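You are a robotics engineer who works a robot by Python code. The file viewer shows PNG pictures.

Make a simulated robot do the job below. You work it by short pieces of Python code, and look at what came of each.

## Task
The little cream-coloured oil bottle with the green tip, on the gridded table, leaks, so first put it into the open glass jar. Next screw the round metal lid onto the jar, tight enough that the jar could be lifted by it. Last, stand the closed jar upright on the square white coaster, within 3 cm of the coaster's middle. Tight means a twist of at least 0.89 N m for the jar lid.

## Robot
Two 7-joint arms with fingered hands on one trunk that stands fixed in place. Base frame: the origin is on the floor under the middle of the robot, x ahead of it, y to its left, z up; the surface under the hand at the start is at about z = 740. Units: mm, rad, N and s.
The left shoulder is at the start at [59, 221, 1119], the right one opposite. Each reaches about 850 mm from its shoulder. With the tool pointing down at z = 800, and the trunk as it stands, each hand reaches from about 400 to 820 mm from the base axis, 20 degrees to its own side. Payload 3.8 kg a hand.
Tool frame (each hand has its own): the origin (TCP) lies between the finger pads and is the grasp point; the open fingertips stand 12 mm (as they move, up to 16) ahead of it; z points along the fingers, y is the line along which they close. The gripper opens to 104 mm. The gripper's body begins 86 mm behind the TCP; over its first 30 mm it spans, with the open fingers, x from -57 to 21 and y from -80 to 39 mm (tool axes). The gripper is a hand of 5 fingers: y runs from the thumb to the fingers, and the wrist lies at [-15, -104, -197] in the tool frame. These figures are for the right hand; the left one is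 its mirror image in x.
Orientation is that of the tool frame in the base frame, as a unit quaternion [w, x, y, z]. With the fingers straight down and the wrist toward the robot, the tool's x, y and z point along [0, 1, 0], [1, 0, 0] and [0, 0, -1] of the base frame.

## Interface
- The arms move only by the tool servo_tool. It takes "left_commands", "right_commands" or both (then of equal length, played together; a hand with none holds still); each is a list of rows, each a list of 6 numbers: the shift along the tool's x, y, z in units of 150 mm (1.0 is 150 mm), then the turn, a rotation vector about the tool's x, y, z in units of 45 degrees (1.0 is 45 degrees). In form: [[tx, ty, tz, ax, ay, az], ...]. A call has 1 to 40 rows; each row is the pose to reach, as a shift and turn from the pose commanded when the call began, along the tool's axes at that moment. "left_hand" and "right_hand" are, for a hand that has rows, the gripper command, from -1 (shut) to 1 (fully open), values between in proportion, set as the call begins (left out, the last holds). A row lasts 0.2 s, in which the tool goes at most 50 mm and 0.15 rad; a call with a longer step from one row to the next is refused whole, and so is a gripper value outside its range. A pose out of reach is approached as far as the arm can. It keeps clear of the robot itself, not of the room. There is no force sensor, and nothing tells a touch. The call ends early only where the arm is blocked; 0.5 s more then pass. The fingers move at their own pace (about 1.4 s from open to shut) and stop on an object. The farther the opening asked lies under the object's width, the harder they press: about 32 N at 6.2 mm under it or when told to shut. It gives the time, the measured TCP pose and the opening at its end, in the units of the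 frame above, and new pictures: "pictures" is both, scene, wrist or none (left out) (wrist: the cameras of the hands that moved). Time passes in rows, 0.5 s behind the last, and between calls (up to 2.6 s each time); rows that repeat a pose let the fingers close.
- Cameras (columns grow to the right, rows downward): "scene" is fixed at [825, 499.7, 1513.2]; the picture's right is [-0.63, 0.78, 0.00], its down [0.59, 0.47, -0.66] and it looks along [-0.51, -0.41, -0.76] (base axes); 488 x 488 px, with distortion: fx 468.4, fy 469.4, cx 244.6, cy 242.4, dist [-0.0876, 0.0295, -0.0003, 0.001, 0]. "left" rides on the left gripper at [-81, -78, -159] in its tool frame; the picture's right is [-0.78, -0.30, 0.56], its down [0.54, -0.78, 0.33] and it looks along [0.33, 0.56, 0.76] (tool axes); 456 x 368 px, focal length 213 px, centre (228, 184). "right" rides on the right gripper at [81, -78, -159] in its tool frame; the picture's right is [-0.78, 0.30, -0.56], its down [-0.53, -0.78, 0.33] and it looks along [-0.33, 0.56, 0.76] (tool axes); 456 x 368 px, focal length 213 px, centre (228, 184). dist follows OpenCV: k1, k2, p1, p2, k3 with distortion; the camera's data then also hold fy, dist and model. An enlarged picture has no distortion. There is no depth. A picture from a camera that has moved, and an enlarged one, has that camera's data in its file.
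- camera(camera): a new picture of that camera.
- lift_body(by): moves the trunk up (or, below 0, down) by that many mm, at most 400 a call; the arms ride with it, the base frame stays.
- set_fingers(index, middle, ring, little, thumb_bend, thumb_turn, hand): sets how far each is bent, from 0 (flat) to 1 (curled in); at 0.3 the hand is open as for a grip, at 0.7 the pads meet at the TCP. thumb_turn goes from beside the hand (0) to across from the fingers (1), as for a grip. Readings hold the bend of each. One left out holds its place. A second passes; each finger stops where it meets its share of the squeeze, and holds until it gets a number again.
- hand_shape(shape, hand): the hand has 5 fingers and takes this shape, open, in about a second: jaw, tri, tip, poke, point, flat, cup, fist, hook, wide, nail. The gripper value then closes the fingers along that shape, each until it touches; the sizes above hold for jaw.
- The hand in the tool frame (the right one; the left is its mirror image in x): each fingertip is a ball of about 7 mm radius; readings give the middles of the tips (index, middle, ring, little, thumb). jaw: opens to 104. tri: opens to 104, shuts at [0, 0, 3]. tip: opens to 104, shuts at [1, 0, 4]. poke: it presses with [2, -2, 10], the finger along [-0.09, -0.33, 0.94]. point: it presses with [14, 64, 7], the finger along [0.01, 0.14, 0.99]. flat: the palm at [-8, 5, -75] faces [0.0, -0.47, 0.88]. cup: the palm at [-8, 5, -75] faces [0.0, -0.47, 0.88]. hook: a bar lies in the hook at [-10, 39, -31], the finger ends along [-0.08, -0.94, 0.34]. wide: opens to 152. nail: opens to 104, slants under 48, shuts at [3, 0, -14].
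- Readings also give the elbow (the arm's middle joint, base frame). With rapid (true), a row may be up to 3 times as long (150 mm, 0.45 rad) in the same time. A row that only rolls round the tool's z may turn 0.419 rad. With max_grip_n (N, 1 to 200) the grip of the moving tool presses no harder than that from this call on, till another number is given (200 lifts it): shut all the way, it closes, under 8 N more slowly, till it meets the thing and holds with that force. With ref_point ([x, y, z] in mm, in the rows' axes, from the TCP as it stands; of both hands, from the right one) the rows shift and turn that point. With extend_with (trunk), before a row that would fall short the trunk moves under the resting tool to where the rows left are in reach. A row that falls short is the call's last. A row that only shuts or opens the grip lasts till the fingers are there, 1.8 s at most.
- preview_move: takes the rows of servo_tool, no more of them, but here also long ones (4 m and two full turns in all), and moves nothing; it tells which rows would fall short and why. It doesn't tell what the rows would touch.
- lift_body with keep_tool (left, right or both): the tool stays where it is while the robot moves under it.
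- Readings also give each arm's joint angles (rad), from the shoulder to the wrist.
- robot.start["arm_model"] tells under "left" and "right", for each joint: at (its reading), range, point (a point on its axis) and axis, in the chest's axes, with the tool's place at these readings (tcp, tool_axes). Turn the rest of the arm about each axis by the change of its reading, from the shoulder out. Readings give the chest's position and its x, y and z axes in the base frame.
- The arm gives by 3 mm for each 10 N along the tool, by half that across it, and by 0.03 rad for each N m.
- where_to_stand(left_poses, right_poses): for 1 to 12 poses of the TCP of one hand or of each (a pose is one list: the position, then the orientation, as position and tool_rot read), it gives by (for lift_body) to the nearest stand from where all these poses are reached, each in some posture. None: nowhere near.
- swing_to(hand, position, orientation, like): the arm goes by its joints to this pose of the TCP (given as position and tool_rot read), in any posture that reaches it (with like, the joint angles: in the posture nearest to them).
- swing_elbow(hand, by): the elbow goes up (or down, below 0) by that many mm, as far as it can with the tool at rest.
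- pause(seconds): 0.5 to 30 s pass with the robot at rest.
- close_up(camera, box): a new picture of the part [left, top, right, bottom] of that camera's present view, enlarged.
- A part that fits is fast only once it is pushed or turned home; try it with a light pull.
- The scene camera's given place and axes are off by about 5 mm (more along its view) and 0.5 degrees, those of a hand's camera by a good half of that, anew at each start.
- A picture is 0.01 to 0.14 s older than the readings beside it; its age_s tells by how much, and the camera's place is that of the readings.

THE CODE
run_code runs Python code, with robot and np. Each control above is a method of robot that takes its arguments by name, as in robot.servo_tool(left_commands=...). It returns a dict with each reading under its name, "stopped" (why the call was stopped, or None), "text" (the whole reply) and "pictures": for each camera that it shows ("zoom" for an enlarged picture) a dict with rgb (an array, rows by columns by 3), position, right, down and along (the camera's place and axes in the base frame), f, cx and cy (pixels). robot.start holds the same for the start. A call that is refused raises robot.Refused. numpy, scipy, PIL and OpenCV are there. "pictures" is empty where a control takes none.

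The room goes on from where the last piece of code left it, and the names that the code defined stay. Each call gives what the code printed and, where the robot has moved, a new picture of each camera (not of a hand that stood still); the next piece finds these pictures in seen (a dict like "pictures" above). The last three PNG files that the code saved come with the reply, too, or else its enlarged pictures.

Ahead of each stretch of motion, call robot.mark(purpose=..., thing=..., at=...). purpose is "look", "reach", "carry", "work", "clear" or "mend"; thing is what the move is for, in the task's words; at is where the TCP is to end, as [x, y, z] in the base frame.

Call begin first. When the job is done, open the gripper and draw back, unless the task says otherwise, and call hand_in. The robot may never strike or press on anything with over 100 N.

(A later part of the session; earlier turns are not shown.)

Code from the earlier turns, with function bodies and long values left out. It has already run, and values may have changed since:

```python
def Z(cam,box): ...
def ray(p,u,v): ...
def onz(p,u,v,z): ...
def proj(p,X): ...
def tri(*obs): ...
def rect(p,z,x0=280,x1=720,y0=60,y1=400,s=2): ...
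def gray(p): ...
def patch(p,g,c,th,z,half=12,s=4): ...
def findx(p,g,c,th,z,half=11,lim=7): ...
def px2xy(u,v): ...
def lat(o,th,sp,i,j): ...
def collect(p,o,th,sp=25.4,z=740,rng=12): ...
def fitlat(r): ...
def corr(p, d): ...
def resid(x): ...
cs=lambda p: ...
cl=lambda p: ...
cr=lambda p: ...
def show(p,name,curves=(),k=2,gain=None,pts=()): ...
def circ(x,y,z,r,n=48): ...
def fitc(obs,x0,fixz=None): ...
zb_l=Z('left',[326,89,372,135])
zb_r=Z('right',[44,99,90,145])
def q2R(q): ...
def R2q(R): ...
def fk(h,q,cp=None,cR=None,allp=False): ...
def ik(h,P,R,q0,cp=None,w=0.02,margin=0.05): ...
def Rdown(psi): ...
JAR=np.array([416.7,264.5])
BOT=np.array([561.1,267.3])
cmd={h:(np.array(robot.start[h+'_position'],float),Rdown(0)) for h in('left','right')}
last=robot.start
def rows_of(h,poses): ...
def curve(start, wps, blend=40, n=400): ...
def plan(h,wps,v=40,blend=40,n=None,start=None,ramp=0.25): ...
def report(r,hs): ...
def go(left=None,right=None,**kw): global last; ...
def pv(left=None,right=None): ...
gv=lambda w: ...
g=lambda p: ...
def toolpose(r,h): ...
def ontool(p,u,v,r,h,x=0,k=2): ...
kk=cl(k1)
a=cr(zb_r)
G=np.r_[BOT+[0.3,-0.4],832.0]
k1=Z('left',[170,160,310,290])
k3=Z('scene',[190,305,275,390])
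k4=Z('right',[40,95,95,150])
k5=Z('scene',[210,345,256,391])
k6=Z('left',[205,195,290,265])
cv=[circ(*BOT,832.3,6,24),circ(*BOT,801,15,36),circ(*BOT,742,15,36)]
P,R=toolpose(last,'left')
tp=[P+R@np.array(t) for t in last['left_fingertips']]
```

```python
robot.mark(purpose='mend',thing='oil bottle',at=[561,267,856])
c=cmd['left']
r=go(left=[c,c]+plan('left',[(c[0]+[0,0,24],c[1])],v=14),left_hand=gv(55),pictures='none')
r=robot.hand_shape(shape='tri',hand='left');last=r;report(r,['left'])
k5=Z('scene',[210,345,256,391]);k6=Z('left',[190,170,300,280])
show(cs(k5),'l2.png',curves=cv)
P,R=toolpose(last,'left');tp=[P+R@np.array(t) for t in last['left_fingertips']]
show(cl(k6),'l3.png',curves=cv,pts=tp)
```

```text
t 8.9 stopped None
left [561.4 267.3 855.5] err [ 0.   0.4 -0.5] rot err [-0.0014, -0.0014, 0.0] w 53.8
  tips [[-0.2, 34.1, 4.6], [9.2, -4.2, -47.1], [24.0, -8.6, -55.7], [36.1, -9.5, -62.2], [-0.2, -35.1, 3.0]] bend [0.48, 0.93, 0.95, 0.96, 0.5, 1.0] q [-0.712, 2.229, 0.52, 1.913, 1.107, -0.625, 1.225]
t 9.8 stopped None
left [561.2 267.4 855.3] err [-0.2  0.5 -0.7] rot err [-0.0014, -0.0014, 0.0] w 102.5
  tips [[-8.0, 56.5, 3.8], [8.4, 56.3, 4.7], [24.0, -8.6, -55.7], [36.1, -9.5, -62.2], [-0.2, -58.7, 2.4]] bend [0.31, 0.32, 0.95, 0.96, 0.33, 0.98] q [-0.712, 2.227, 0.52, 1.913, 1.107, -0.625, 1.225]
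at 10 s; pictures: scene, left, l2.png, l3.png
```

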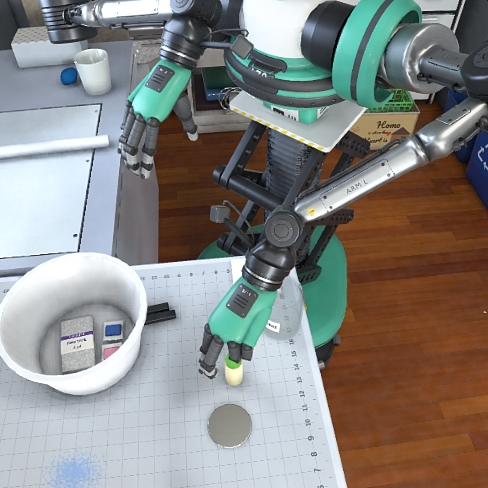

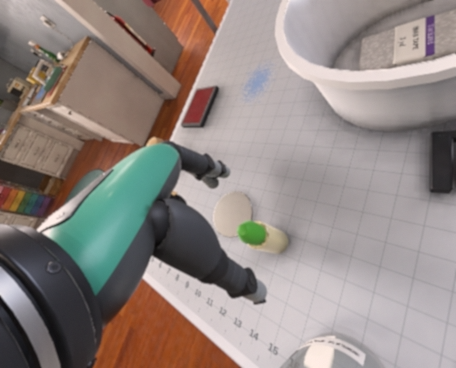

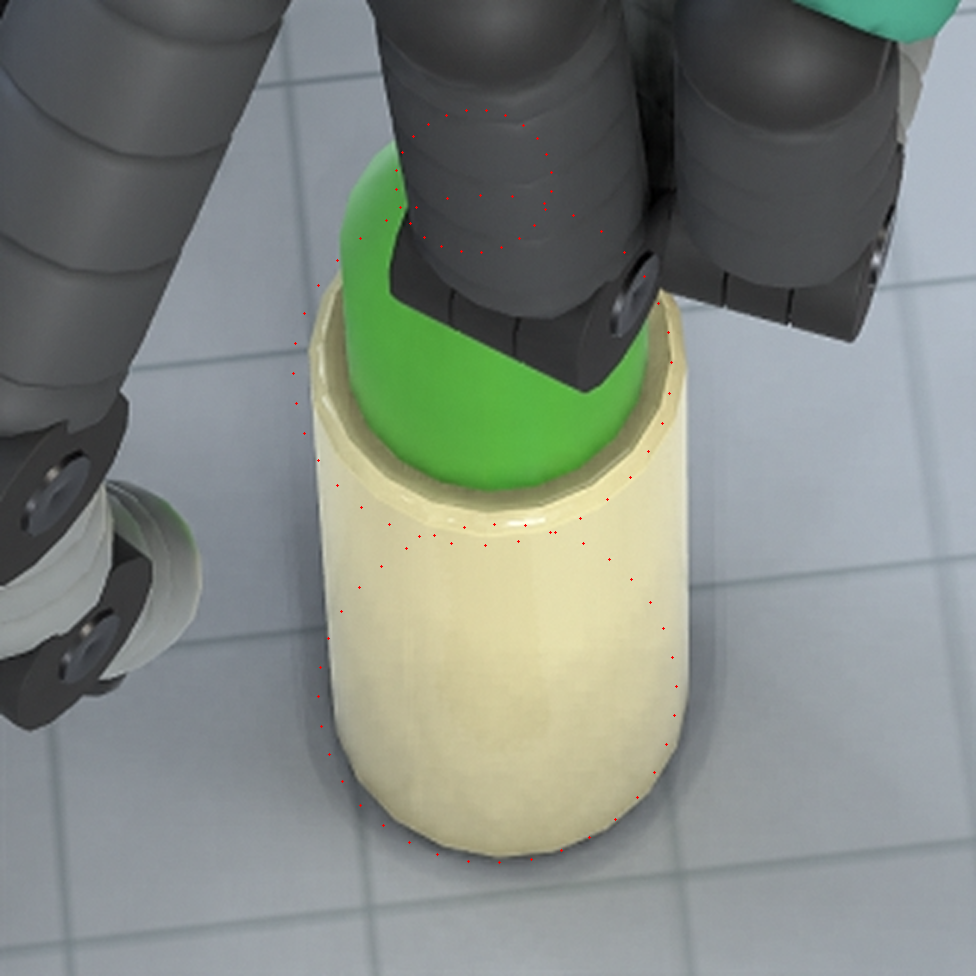

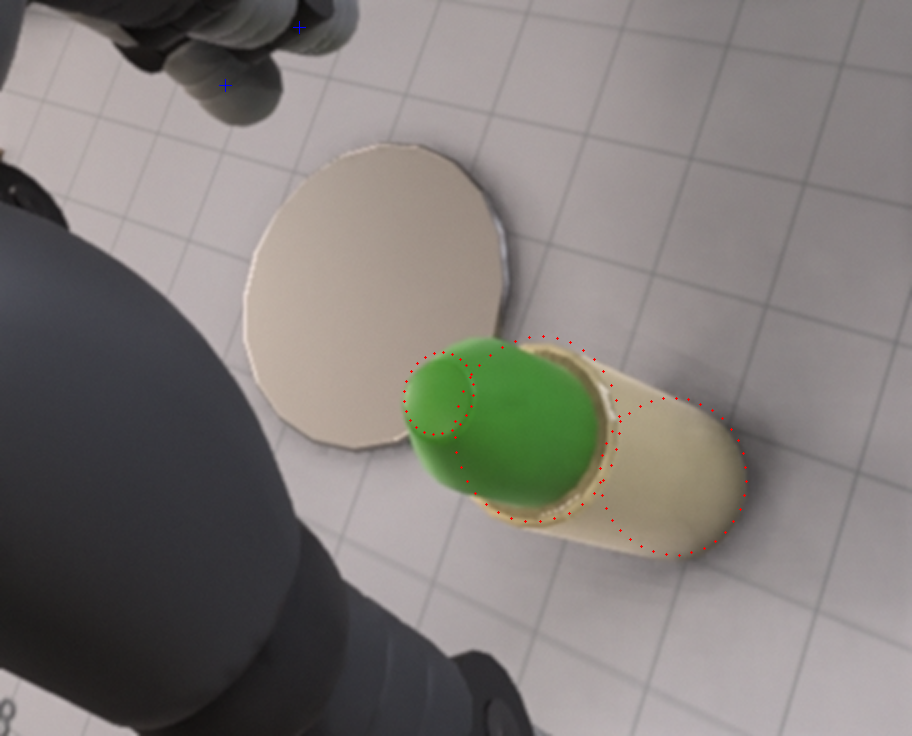

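```python
BOT=np.array([560.1,267.6])
G=np.r_[BOT+[2.0,2.3],819.5]
robot.mark(purpose='reach',thing='oil bottle',at=[560,267.6,819.5])
r=go(left=plan('left',[(G,Rdown(0))],n=4),left_hand=gv(42),pictures='none')
off=np.array(r['left_position'])[:2]-BOT;print(off)
if np.linalg.norm(off)<2.2:
    r=go(left=[cmd['left']],left_hand=-1,max_grip_n=10,pictures='none')
k6=Z('left',[170,160,300,280]);k4=Z('right',[40,95,95,150])
cv=[circ(*BOT,832.3,6,24),circ(*BOT,801,15,36),circ(*BOT,742,15,36)]
show(cl(k6),'l3.png',curves=cv);show(cr(k4),'l1.png',curves=cv)
```

```text
t 11.1 stopped None
left [561.1 267.3 817.8] err [-1.  -2.6 -1.7] rot err [-0.0042, -0.0014, -0.0] w 46.4
  tips [[-8.1, 29.3, 4.4], [7.9, 29.1, 4.1], [24.0, -8.6, -55.7], [36.1, -9.5, -62.2], [-0.3, -32.1, 2.9]] bend [0.53, 0.53, 0.95, 0.96, 0.5, 1.0] q [-0.822, 2.243, 0.534, 1.874, 0.983, -0.585, 1.323]
[ 1.  -0.3]
t 13.0 stopped None
left [561.9 268.8 819.1] err [-0.2 -1.1 -0.4] rot err [-0.0014, -0.0014, -0.0] w 9.5
  tips [[-9.0, 8.1, 4.1], [9.1, 8.9, 3.4], [24.7, -6.1, -57.9], [36.2, -7.7, -64.3], [-0.6, -17.0, 3.1]] bend [0.69, 0.67, 0.97, 0.98, 0.63, 1.0] q [-0.82, 2.243, 0.534, 1.876, 0.984, -0.586, 1.323]
at 13 s; pictures: scene, left, l3.png, l1.png
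```

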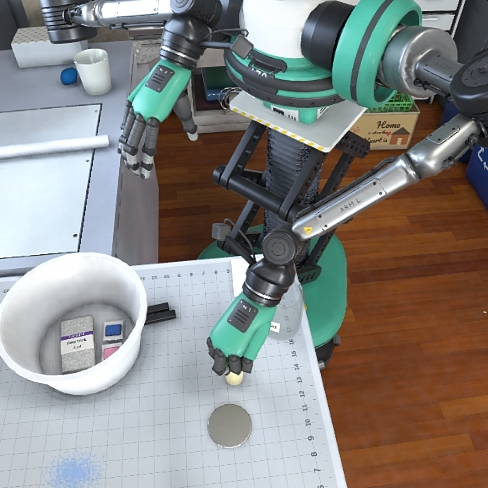

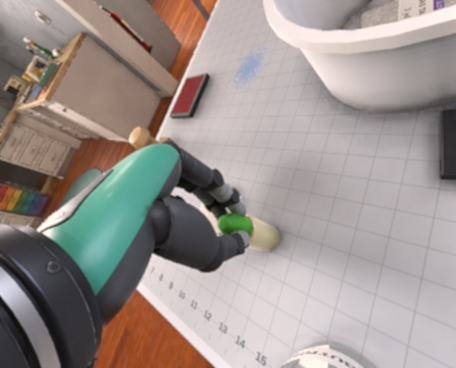

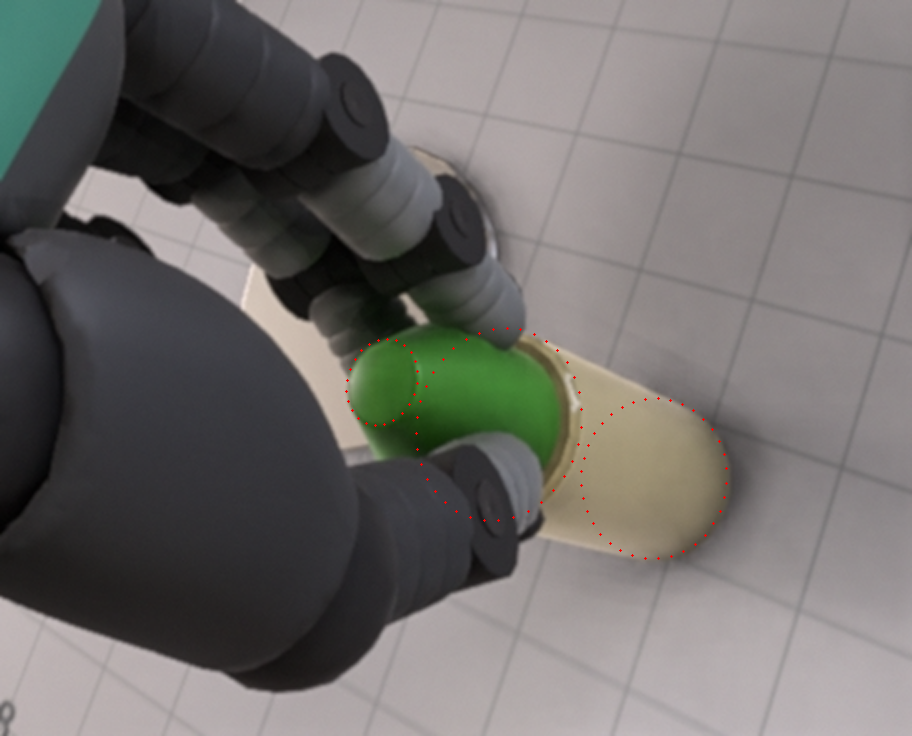

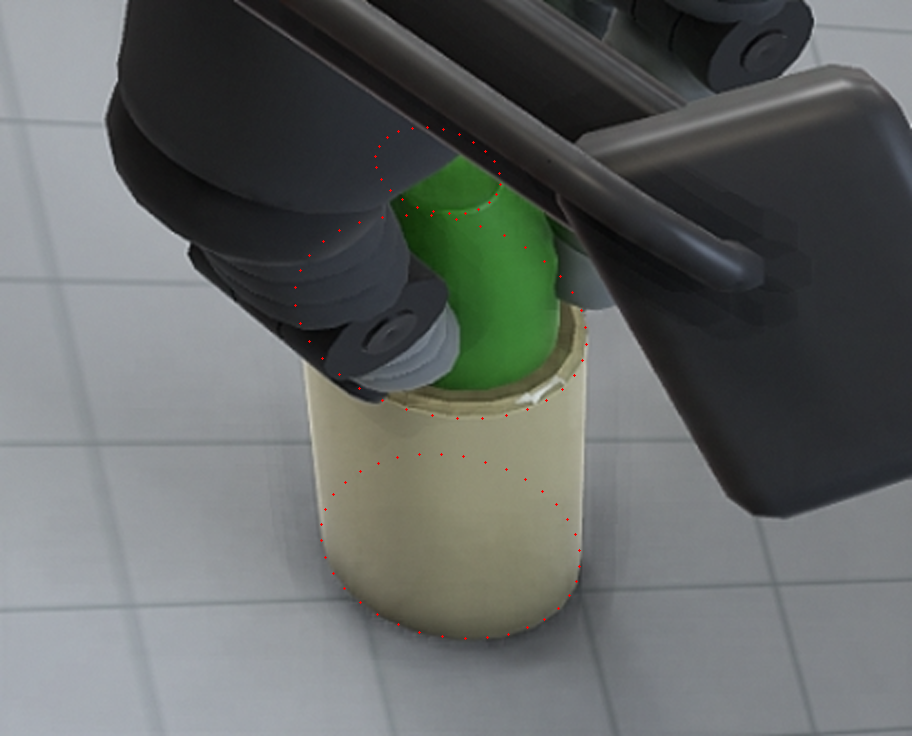

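```python
def ball(p,c,r=7,n=30):
    d=c-p['position'];d/=np.linalg.norm(d);a=np.cross(d,[0,0.3,1]);a/=np.linalg.norm(a);b=np.cross(d,a)
    t=np.linspace(0,2*np.pi,n,endpoint=False);return c+r*(np.outer(np.cos(t),a)+np.outer(np.sin(t),b))
def tipsW(r,h):
    P,R=toolpose(r,h);return [P+R@np.array(t) for t in r[h+'_fingertips']]
tp=tipsW(last,'left');print(tp)
k6=Z('left',[200,190,270,250]);show(cl(k6),'l3.png',curves=[ball(k6,tp[i]) for i in(0,1,4)])
show(cr(k4),'l1.png',curves=[ball(k4,tp[i]) for i in(0,1,4)])
k5=Z('scene',[200,340,256,391]);show(cs(k5),'l2.png',curves=[ball(k5,tp[i]) for i in(0,1,4)])
print(last['text'])
```

```text
[array([570.01, 259.79, 815.02]), array([570.8, 277.9, 815.7]), array([555.72, 293.58, 876.96]), array([554.11, 305.09, 883.34]), array([544.9 , 268.2 , 815.98])]
time_s: 13.0
left_position: [561.9, 268.8, 819.1]
left_tool_rot: [0.001, 0.707, 0.707, 0.0]
left_grip_width: 9.5
left_shape: tri
left_bend: [0.69, 0.67, 0.97, 0.98, 0.63, 1.0]
left_fingertips: [[-9.0, 8.1, 4.1], [9.1, 8.9, 3.4], [24.7, -6.1, -57.9], [36.2, -7.7, -64.3], [-0.6, -17.0, 3.1]]
left_joint angles: [-0.82, 2.243, 0.534, 1.876, 0.984, -0.586, 1.323]
left_elbow: [237.5, 442.1, 1202.2]
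right_position: [429.4, 35.1, 1039.4]
right_tool_rot: [-0.001, 0.707, 0.707, -0.001]
right_grip_width: 103.5
right_shape: jaw
right_bend: [0.3, 0.3, 0.3, 0.3, 0.3, 0.97]
right_fingertips: [[6.2, 58.0, 2.8], [-11.3, 58.8, 4.4], [-28.2, 59.0, -0.6], [-42.5, 57.1, -18.6], [-0.1, -59.1, 2.1]]
right_joint angles: [1.82, 0.36, -1.279, 2.033, -2.026, 1.855, -1.611]
right_elbow: [343.2, -296.8, 1151.1]
left joints allow a turn about the tool's z of: [0.349, -1.396]
trunk travel left (down, up): [-200.0, 256.0]
chest position: [20.0, 0.8, 1126.2]
chest axes: [[0.9851, 0.0, -0.1721], [0.0, 1.0, 0.0], [0.1721, 0.0, 0.9851]]
at 13 s; pictures: l3.png, l1.png, l2.png
```

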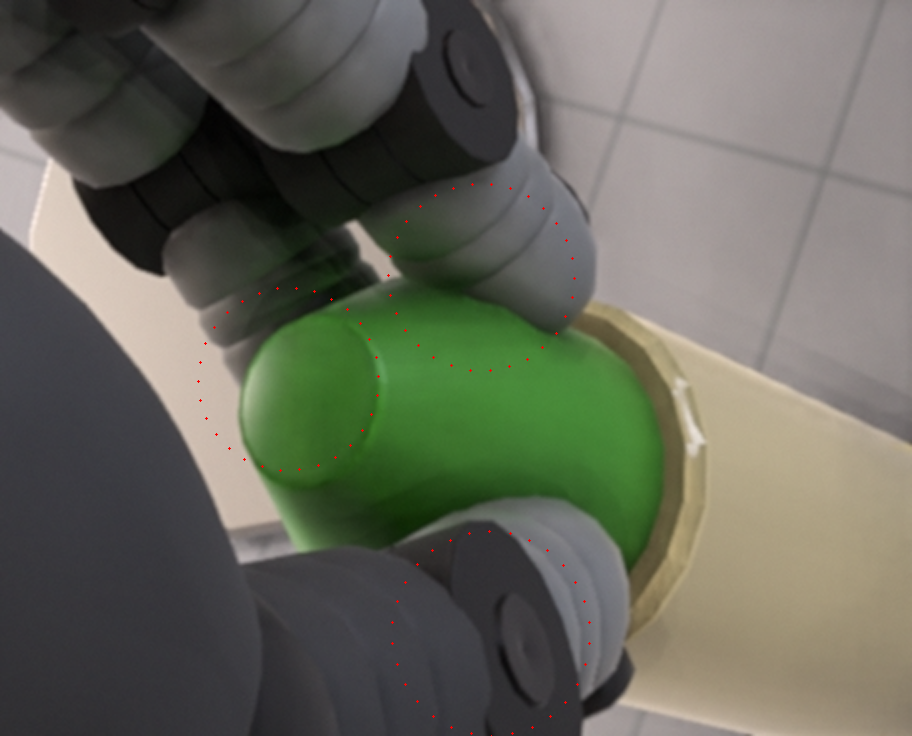

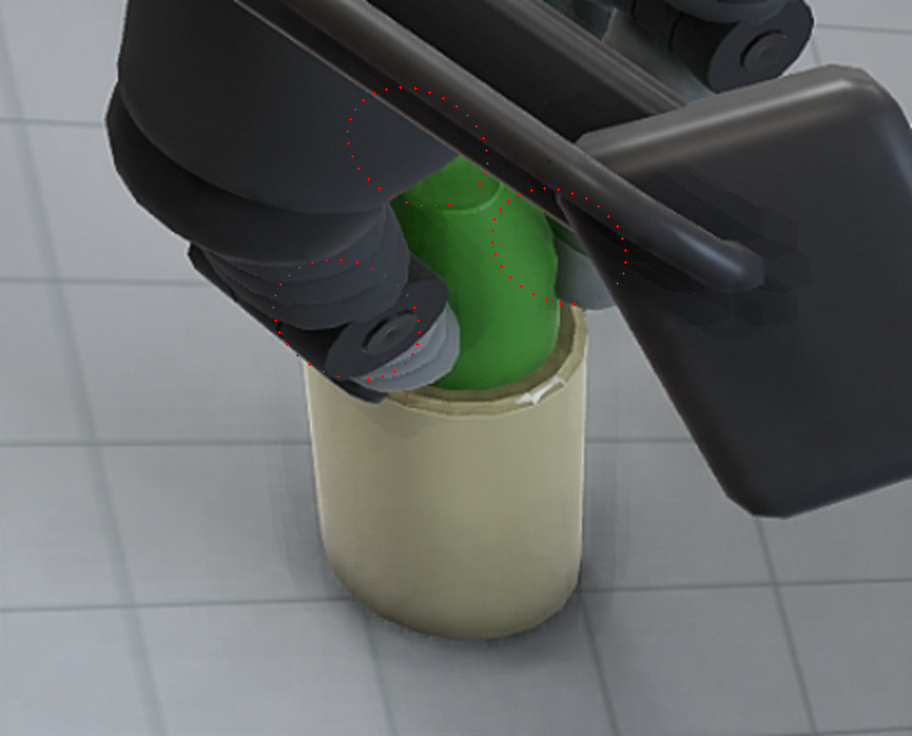

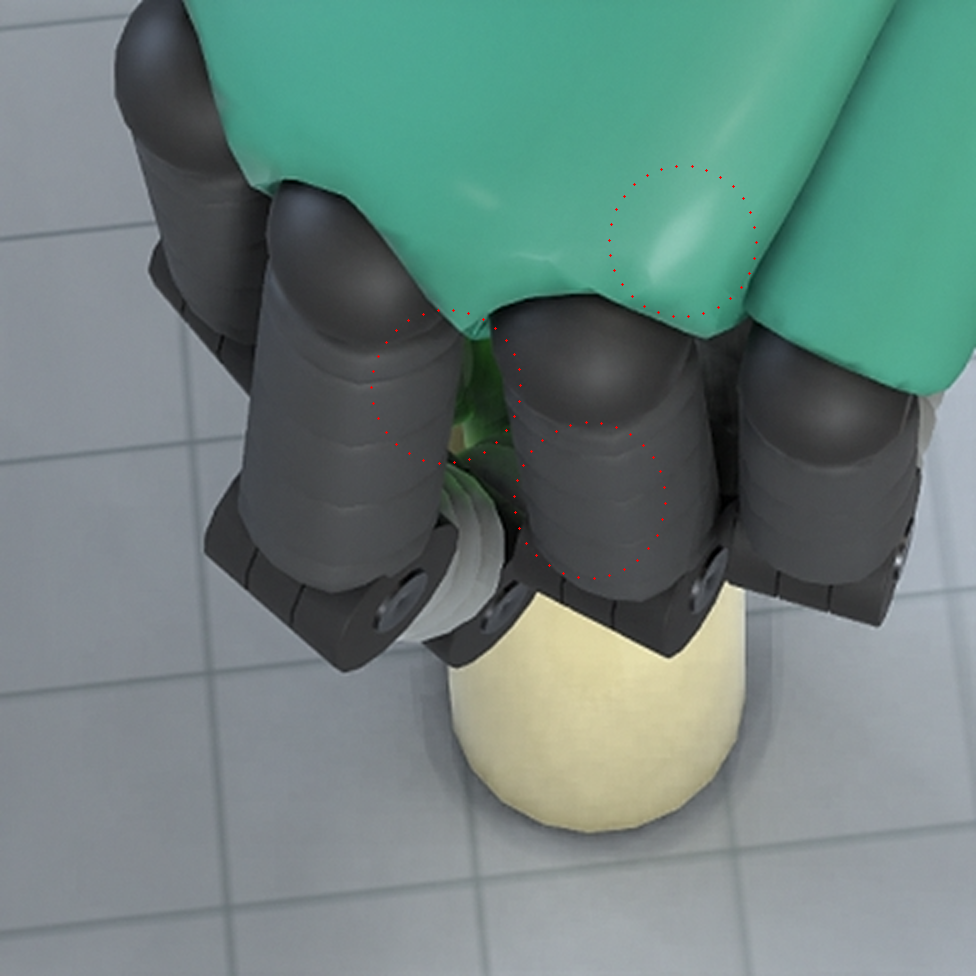

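```python
robot.mark(purpose='carry',thing='oil bottle',at=[*JAR,846])
P0,R0=toolpose(last,'left');botT=R0.T@(np.r_[BOT,741]-P0);print(botT)
c=cmd['left']
r=go(left=plan('left',[(c[0]+[0,0,30],c[1])],n=3),pictures='none')
def botcurves(r):
    P,R=toolpose(r,'left');out=[]
    for dz,rad in((1,15),(60,15),(91.3,6)):
        out.append(P+(R@(botT+circ(0,0,-dz,rad,30)).T).T)
    return out
k6=Z('left',[200,190,300,270]);show(cl(k6),'l3.png',curves=botcurves(r))
k5=Z('scene',[200,335,256,391]);show(cs(k5),'l2.png',curves=botcurves(r))
```

```text
[-1.09 -1.91 78.1 ]
t 14.2 stopped None
left [561.9 268.6 849. ] err [-0.2 -1.3 -0.5] rot err [-0.0042, -0.0014, -0.0] w 6.4
  tips [[-9.1, 4.2, 2.4], [8.6, 9.6, 5.2], [25.8, -4.7, -64.5], [36.9, -4.8, -70.3], [-0.1, -17.1, 3.7]] bend [0.71, 0.67, 1.0, 1.0, 0.64, 1.0] q [-0.731, 2.236, 0.518, 1.899, 1.094, -0.613, 1.236]
at 14 s; pictures: scene, left, l3.png, l2.png
```

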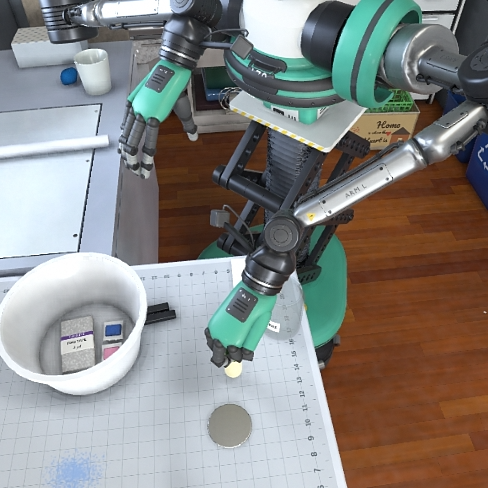

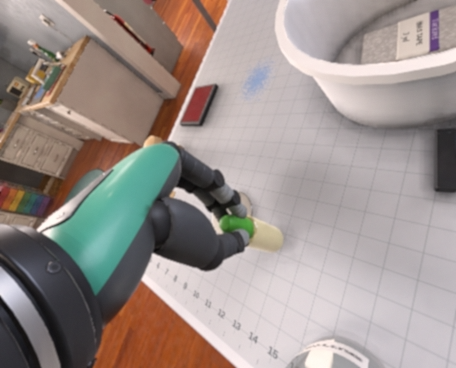

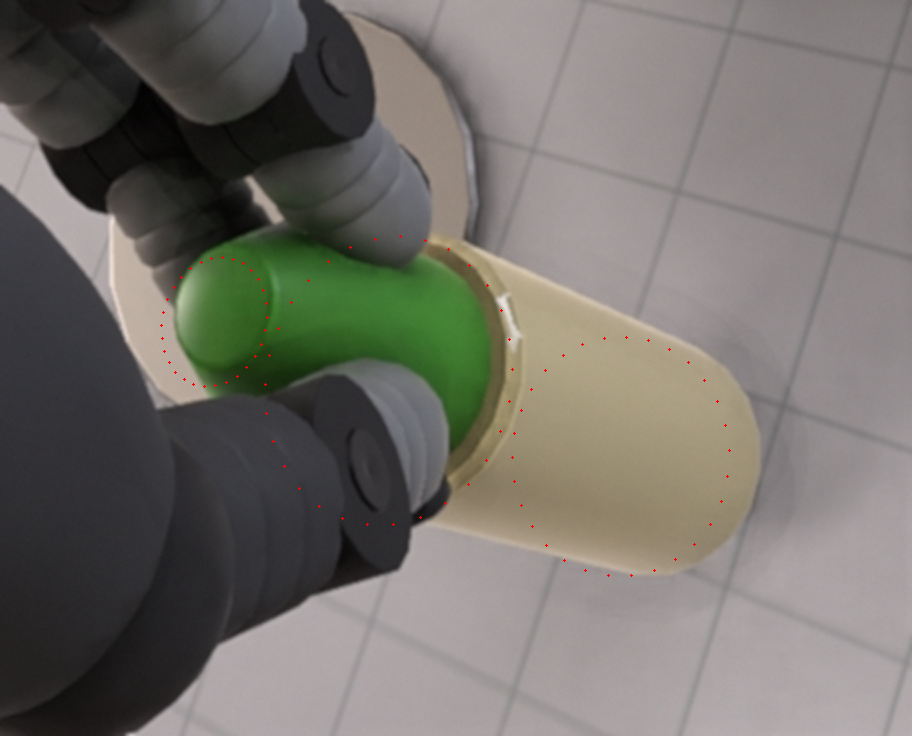

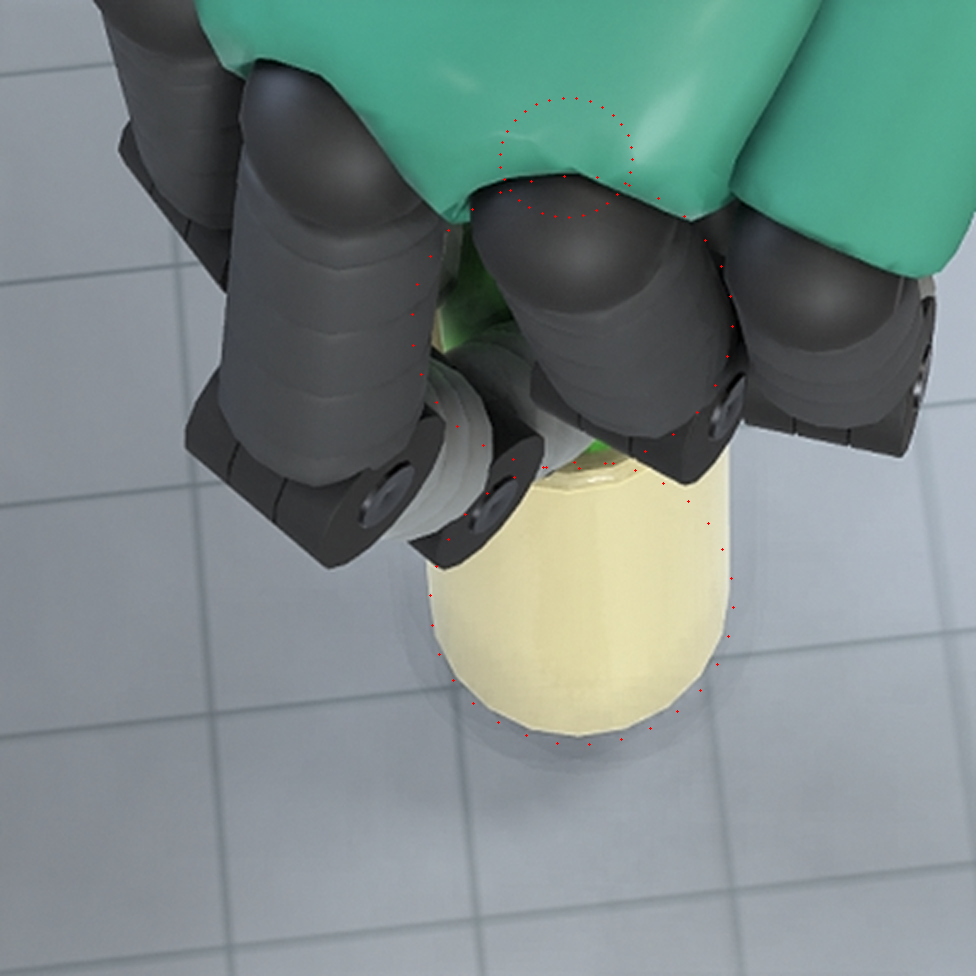

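```python
k4=Z('right',[35,85,95,145]);show(cr(k4),'l1.png',curves=botcurves(last))
k6b=Z('left',[200,190,300,270]);show(cl(k6b),'l3.png',curves=botcurves(last))
print(robot.camera(camera='left')['text'])
```

```text
taken
at 14 s; pictures: l1.png, l3.png
```

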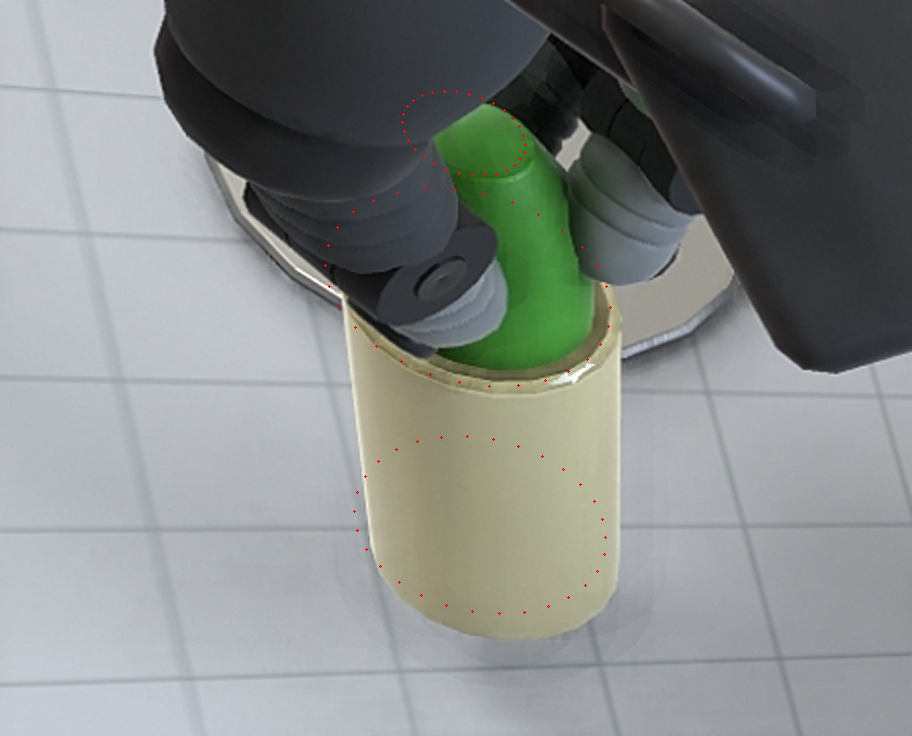

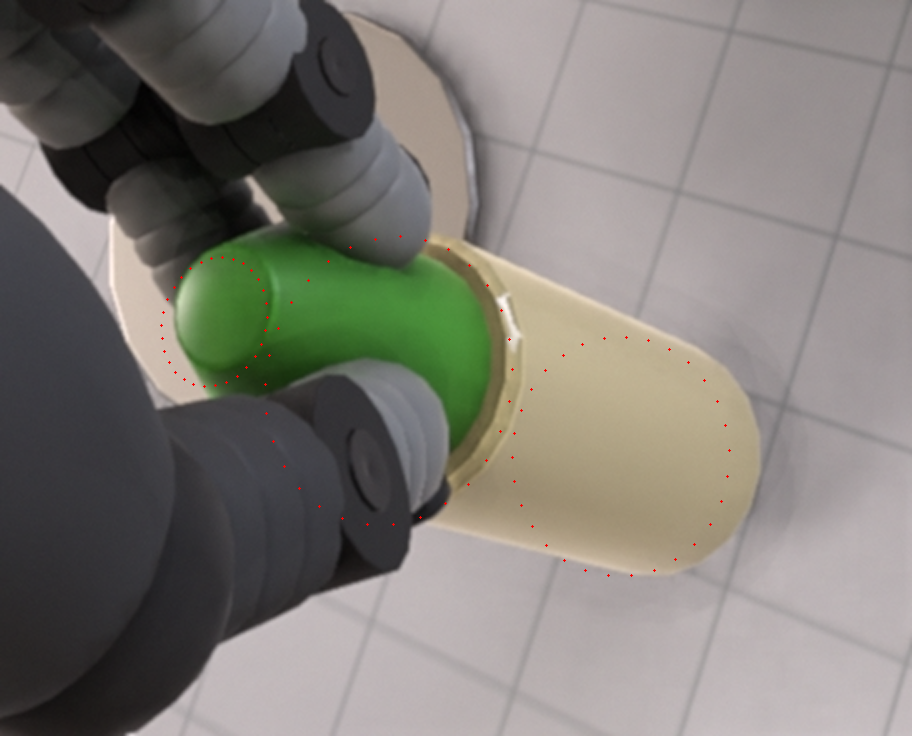

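```python
P,R=toolpose(last,'left')
A,B=cl(k6b),cr(k4)
for n,(a,b) in dict(thumbIP=((368,468),(440,277)),nail=((432,500),(415,348))).items():
    X,e=tri((A,a[0]/2,a[1]/2),(B,b[0]/2,b[1]/2));print(n,R.T@(X-P),e)
for x in(-15,-17,-19):print('idip',ontool(A,340,62,last,'left',x))
kk=cl(Z('left',[170,160,300,280]));show(kk,'l3.png')
C=cs(k5)
for x in(17,20):print('mid pip',ontool(C,388,495,last,'left',x),'mid dip',ontool(C,492,505,last,'left',x),'ring pip',ontool(C,730,410,last,'left',x+17))
Rj=Rdown(0)
pv(left=[(np.r_[560,268,952],Rj),(np.r_[JAR,952],Rj),(np.r_[JAR,842],Rj)])
```

```text
thumbIP [-13.09 -22.96 -16.97] [0.0, 0.0]
nail [ -6.67 -19.68   7.46] [0.3, 0.3]
idip [-15.    25.43   4.77]
idip [-17.    22.44  -0.06]
idip [-19.    19.44  -4.89]
mid pip [ 17.    43.16 -40.69] mid dip [ 17.    30.27 -18.22] ring pip [ 34.    18.25 -38.3 ]
mid pip [ 20.    46.26 -49.42] mid dip [ 20.    33.55 -27.27] ring pip [ 37.    22.   -47.82]
every row is in reach
left fingertips at the last pose, as now bent (base frame): [[421.0, 254.0, 840.0], [426.0, 272.0, 838.0], [411.0, 289.0, 908.0], [411.0, 301.0, 913.0], [400.0, 262.0, 840.0]]
at 14 s; pictures: scene, l3.png
```

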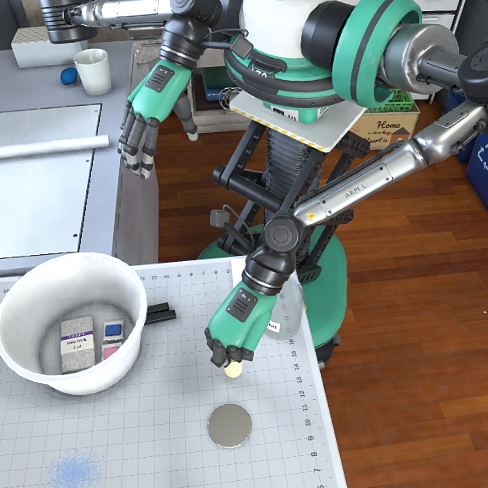

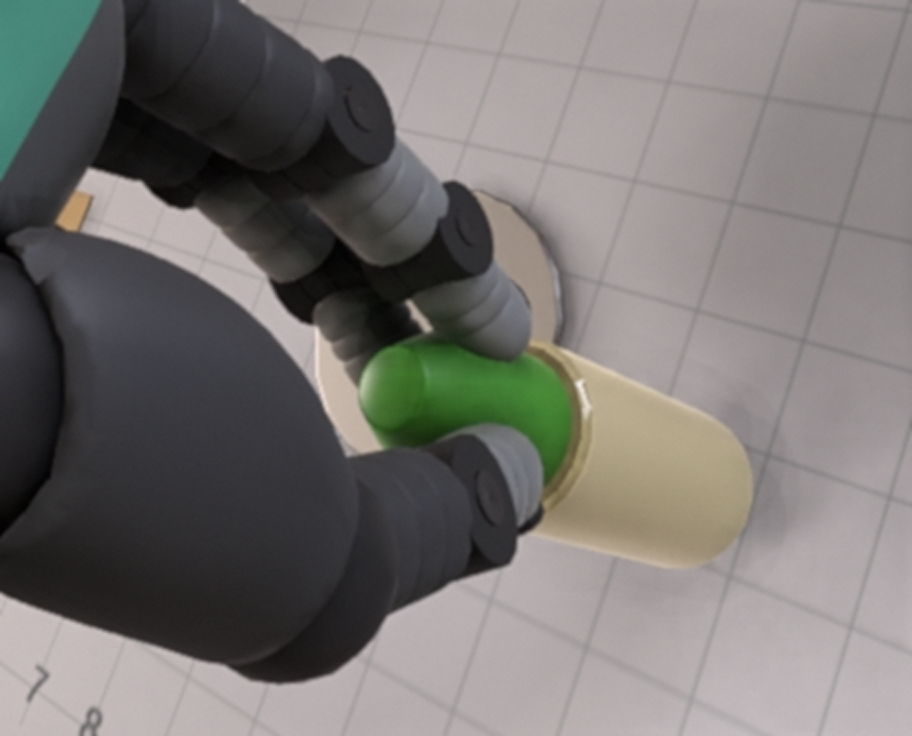

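```python
c=cmd['left'];T=np.r_[JAR+[-1.5,1.0],847]
robot.mark(purpose='carry',thing='oil bottle',at=T.tolist())
p=plan('left',[(np.r_[556,268,962],Rj),(np.r_[T[:2],962],Rj),(T,Rj)],v=36,blend=35)
print(np.array([a[0] for a in p]))
r=go(left=p,pictures='none')
jc=lambda J=JAR:[circ(*J,845.4,33.7),circ(*J,741,40)]
k6=Z('left',[170,160,330,300]);show(cl(k6),'l3.png',curves=jc())
k5=Z('scene',[235,255,330,350]);show(cs(k5),'l2.png',curves=jc())
k4=Z('right',[0,130,90,230]);show(cr(k4),'l1.png',curves=jc())
```

```text
[[561.81 269.81 854.94]
 [560.92 269.53 871.17]
 [559.46 269.08 898.2 ]
 [557.3  268.49 932.94]
 [537.3  267.71 959.52]
 [502.42 267.05 962.  ]
 [467.28 266.42 962.  ]
 [432.52 265.81 958.92]
 [415.3  265.5  930.59]
 [415.2  265.5  895.78]
 [415.2  265.5  868.71]
 [415.2  265.5  852.45]
 [415.2  265.5  847.  ]]
t 17.3 stopped None
left [415.4 265.7 850. ] err [0.2 0.2 3. ] rot err [-0.0014, -0.0014, -0.0] w 6.4
  tips [[-8.6, 5.4, 3.6], [9.0, 8.7, 4.8], [24.4, -3.7, -65.2], [36.9, -4.8, -70.3], [-0.1, -17.1, 3.7]] bend [0.7, 0.68, 1.0, 1.0, 0.64, 1.0] q [-0.084, 1.372, 0.019, 2.449, 0.747, -1.159, 0.96]
at 17 s; pictures: scene, left, l3.png, l2.png, l1.png
```

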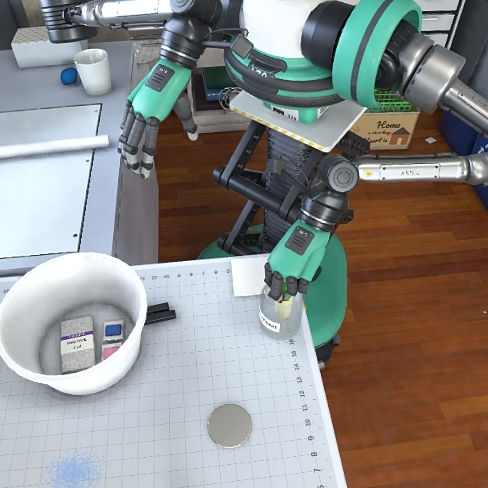

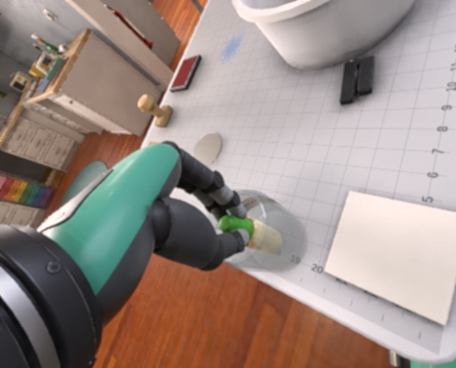

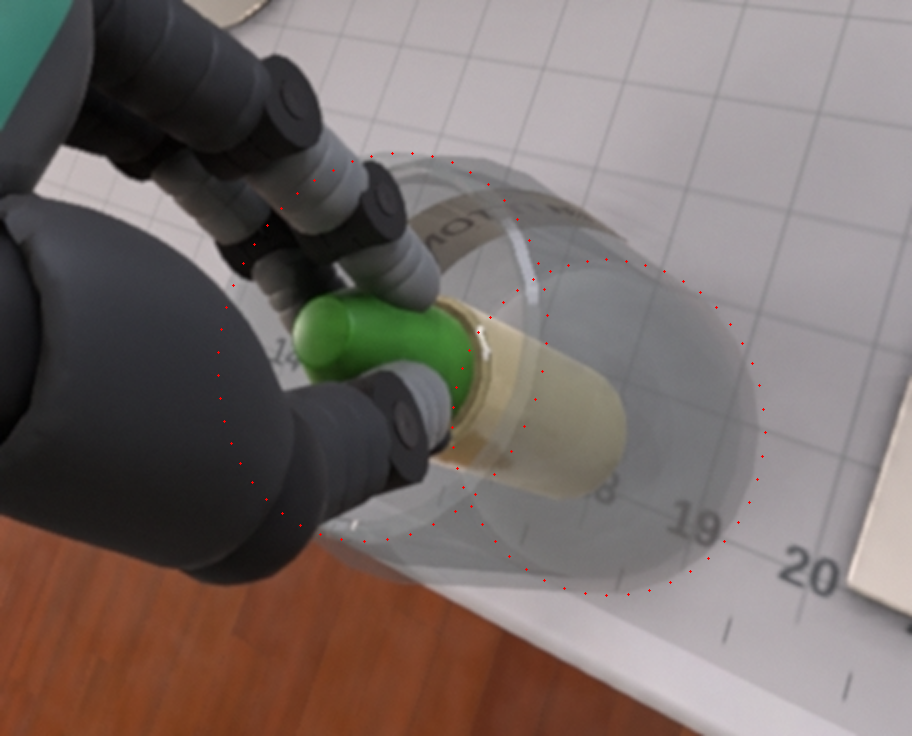

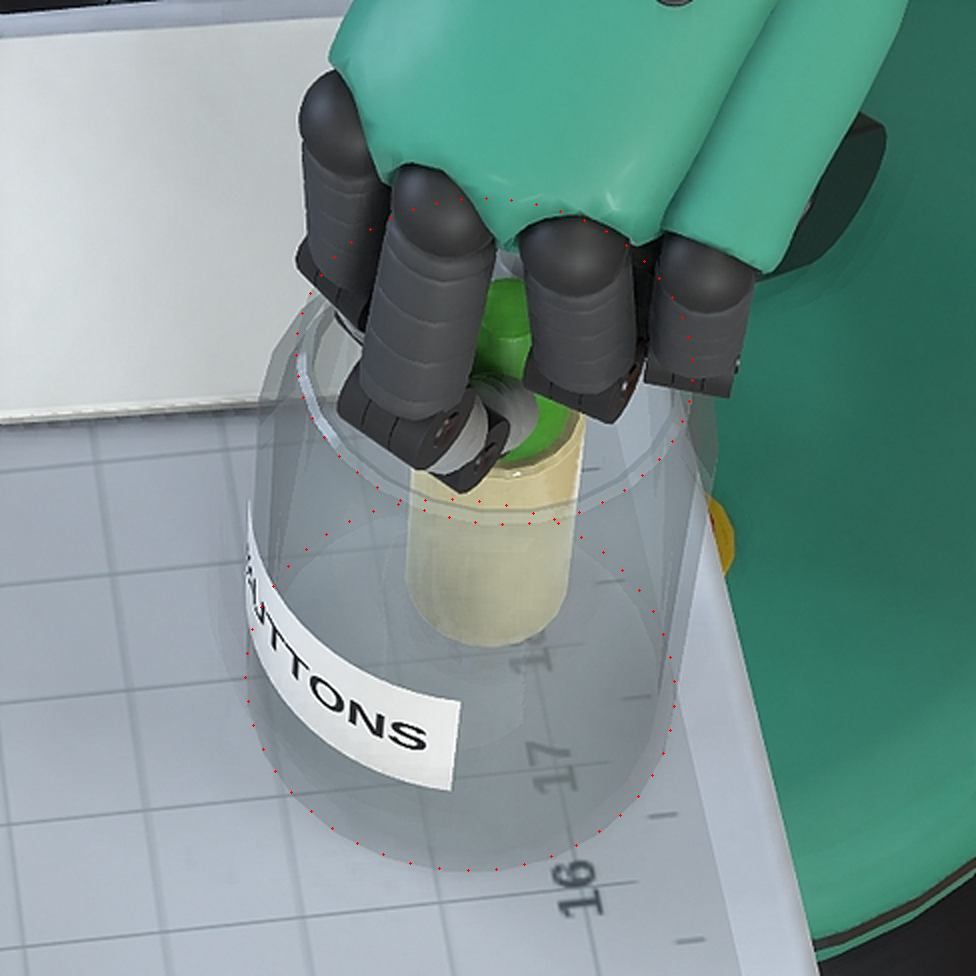

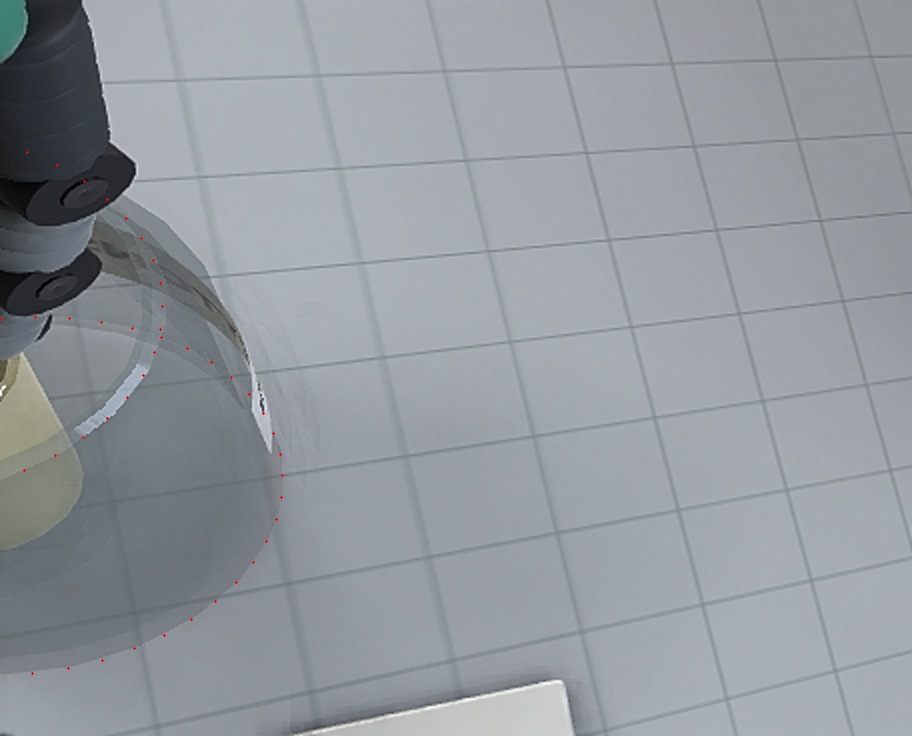

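```python
P,R=toolpose(last,'left')
X,e=tri((cl(k6),385/2,200/2),(cr(k4),55/2,288/2));print('idip',R.T@(X-P),e,X)
X,e=tri((cl(k6),295/2,103/2),(cr(k4),85/2,192/2));print('ipip',R.T@(X-P),e,X)
for x in(15,17,19):print('mid dip',ontool(cs(k5),497,440,last,'left',x))
h3=Z('right',[180,130,310,310]);h1=Z('scene',[105,75,215,185])
Pr,Rr=toolpose(last,'right')
def tcirc(P,R,x,cy,cz,r,n=60):
    t=np.linspace(0,2*np.pi,n,endpoint=False);return P+(R@np.c_[np.full(n,x),cy+r*np.cos(t),cz+r*np.sin(t)].T).T
show(cr(h3),'l1.png',curves=[tcirc(Pr,Rr,0,0,0,40)]+[ball(h3,t) for t in tipsW(last,'right')])
show(cs(h1),'l2.png',curves=[tcirc(Pr,Rr,0,0,0,40)]+[ball(h1,t) for t in tipsW(last,'right')])
for n,a,b in (('thumbIP',(302,603),(797,487)),('idip',(428,150),(409,812)),('ipip',(477,128),(436,682))):
    X,e=tri((cr(h3),a[0]/2,a[1]/2),(cs(h1),b[0]/2,b[1]/2));print(n,Rr.T@(X-Pr),e)
```

```text
idip [-20.78  12.82 -11.14] [0.6, 0.6] [428.2  244.94 861.19]
ipip [-21.9   22.72 -33.15] [0.6, 0.6] [438.07 243.85 883.21]
mid dip [ 15.    25.27 -12.87]
mid dip [ 17.    28.76 -18.74]
mid dip [ 19.    32.25 -24.62]
thumbIP [  7.68 -52.38 -20.39] [0.8, 0.8]
idip [ 10.67  52.75 -12.38] [0.6, 0.6]
ipip [ 13.39  43.89 -36.98] [0.8, 0.8]
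at 17 s; pictures: l1.png, l2.png
```

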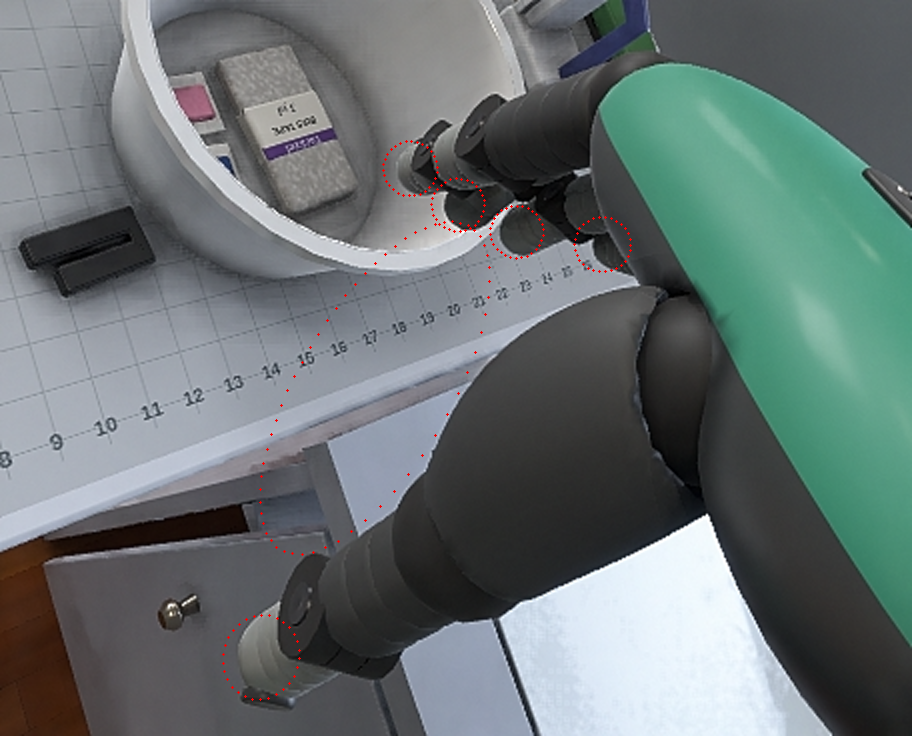

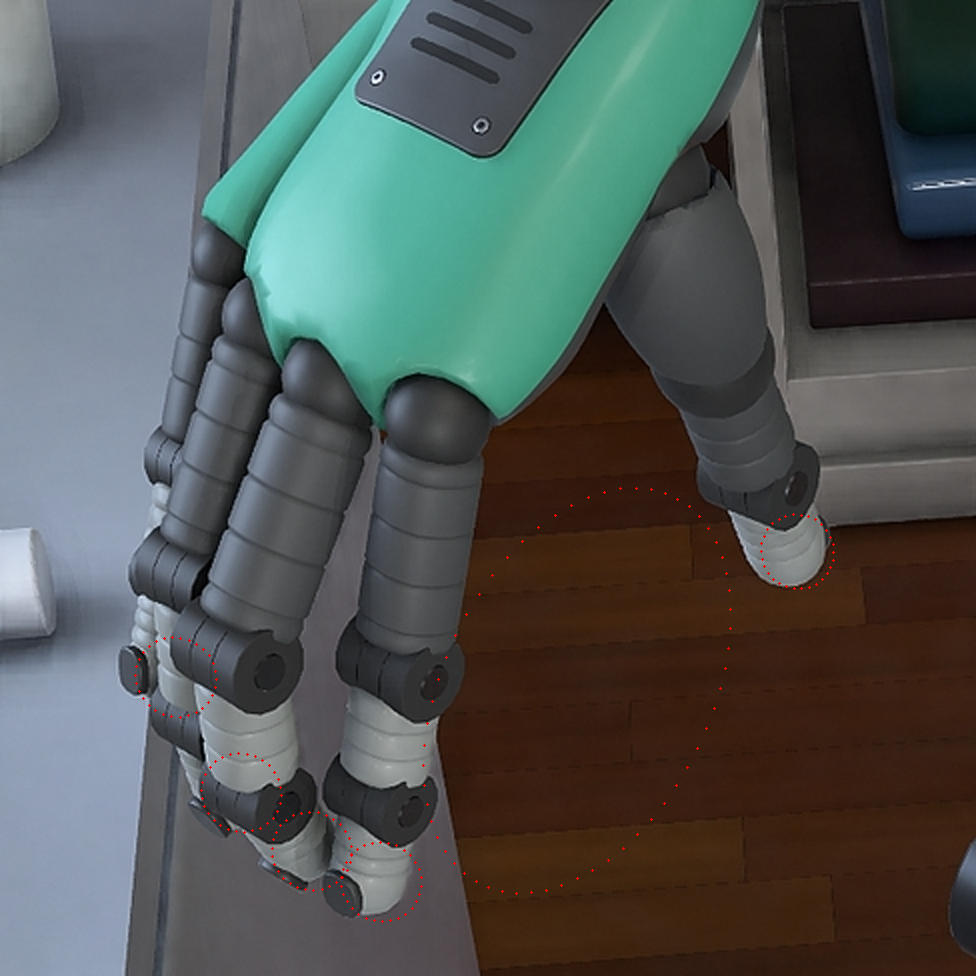

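```python
c=cmd['left']
r=go(left=plan('left',[(c[0]+[-1,-0.5,-6],c[1])],n=2),pictures='none')
robot.mark(purpose='clear',thing='oil bottle',at=[414,265,885])
c=cmd['left']
r=go(left=[c,c,c]+plan('left',[(c[0]+[0,0,44],c[1])],n=4),left_hand=gv(22),pictures='none')
k6=Z('left',[170,160,330,300]);show(cl(k6),'l3.png',curves=jc())
k5=Z('scene',[235,255,330,350]);show(cs(k5),'l2.png',curves=jc())
```

```text
t 18.1 stopped None
left [413.1 264.  842.5] err [-1.1 -1.   1.5] rot err [-0.0042, -0.0014, -0.0] w 6.5
  tips [[-8.6, 5.4, 3.6], [9.0, 8.7, 4.8], [24.4, -3.7, -65.2], [36.9, -4.8, -70.3], [-0.1, -16.0, 3.2]] bend [0.7, 0.68, 1.0, 1.0, 0.64, 1.0] q [-0.099, 1.363, 0.007, 2.447, 0.719, -1.147, 0.967]
t 20.7 stopped None
left [414.5 262.7 885.7] err [ 0.3 -2.3  0.7] rot err [-0.0014, -0.0014, -0.0] w 21.5
  tips [[-8.4, 17.3, 4.3], [9.0, 17.5, 4.0], [25.1, -7.2, -56.0], [35.6, -8.5, -62.1], [0.3, -18.6, 3.2]] bend [0.62, 0.62, 0.95, 0.96, 0.63, 1.0] q [-0.079, 1.391, 0.143, 2.484, 0.867, -1.232, 0.939]
at 21 s; pictures: scene, left, l3.png, l2.png
```

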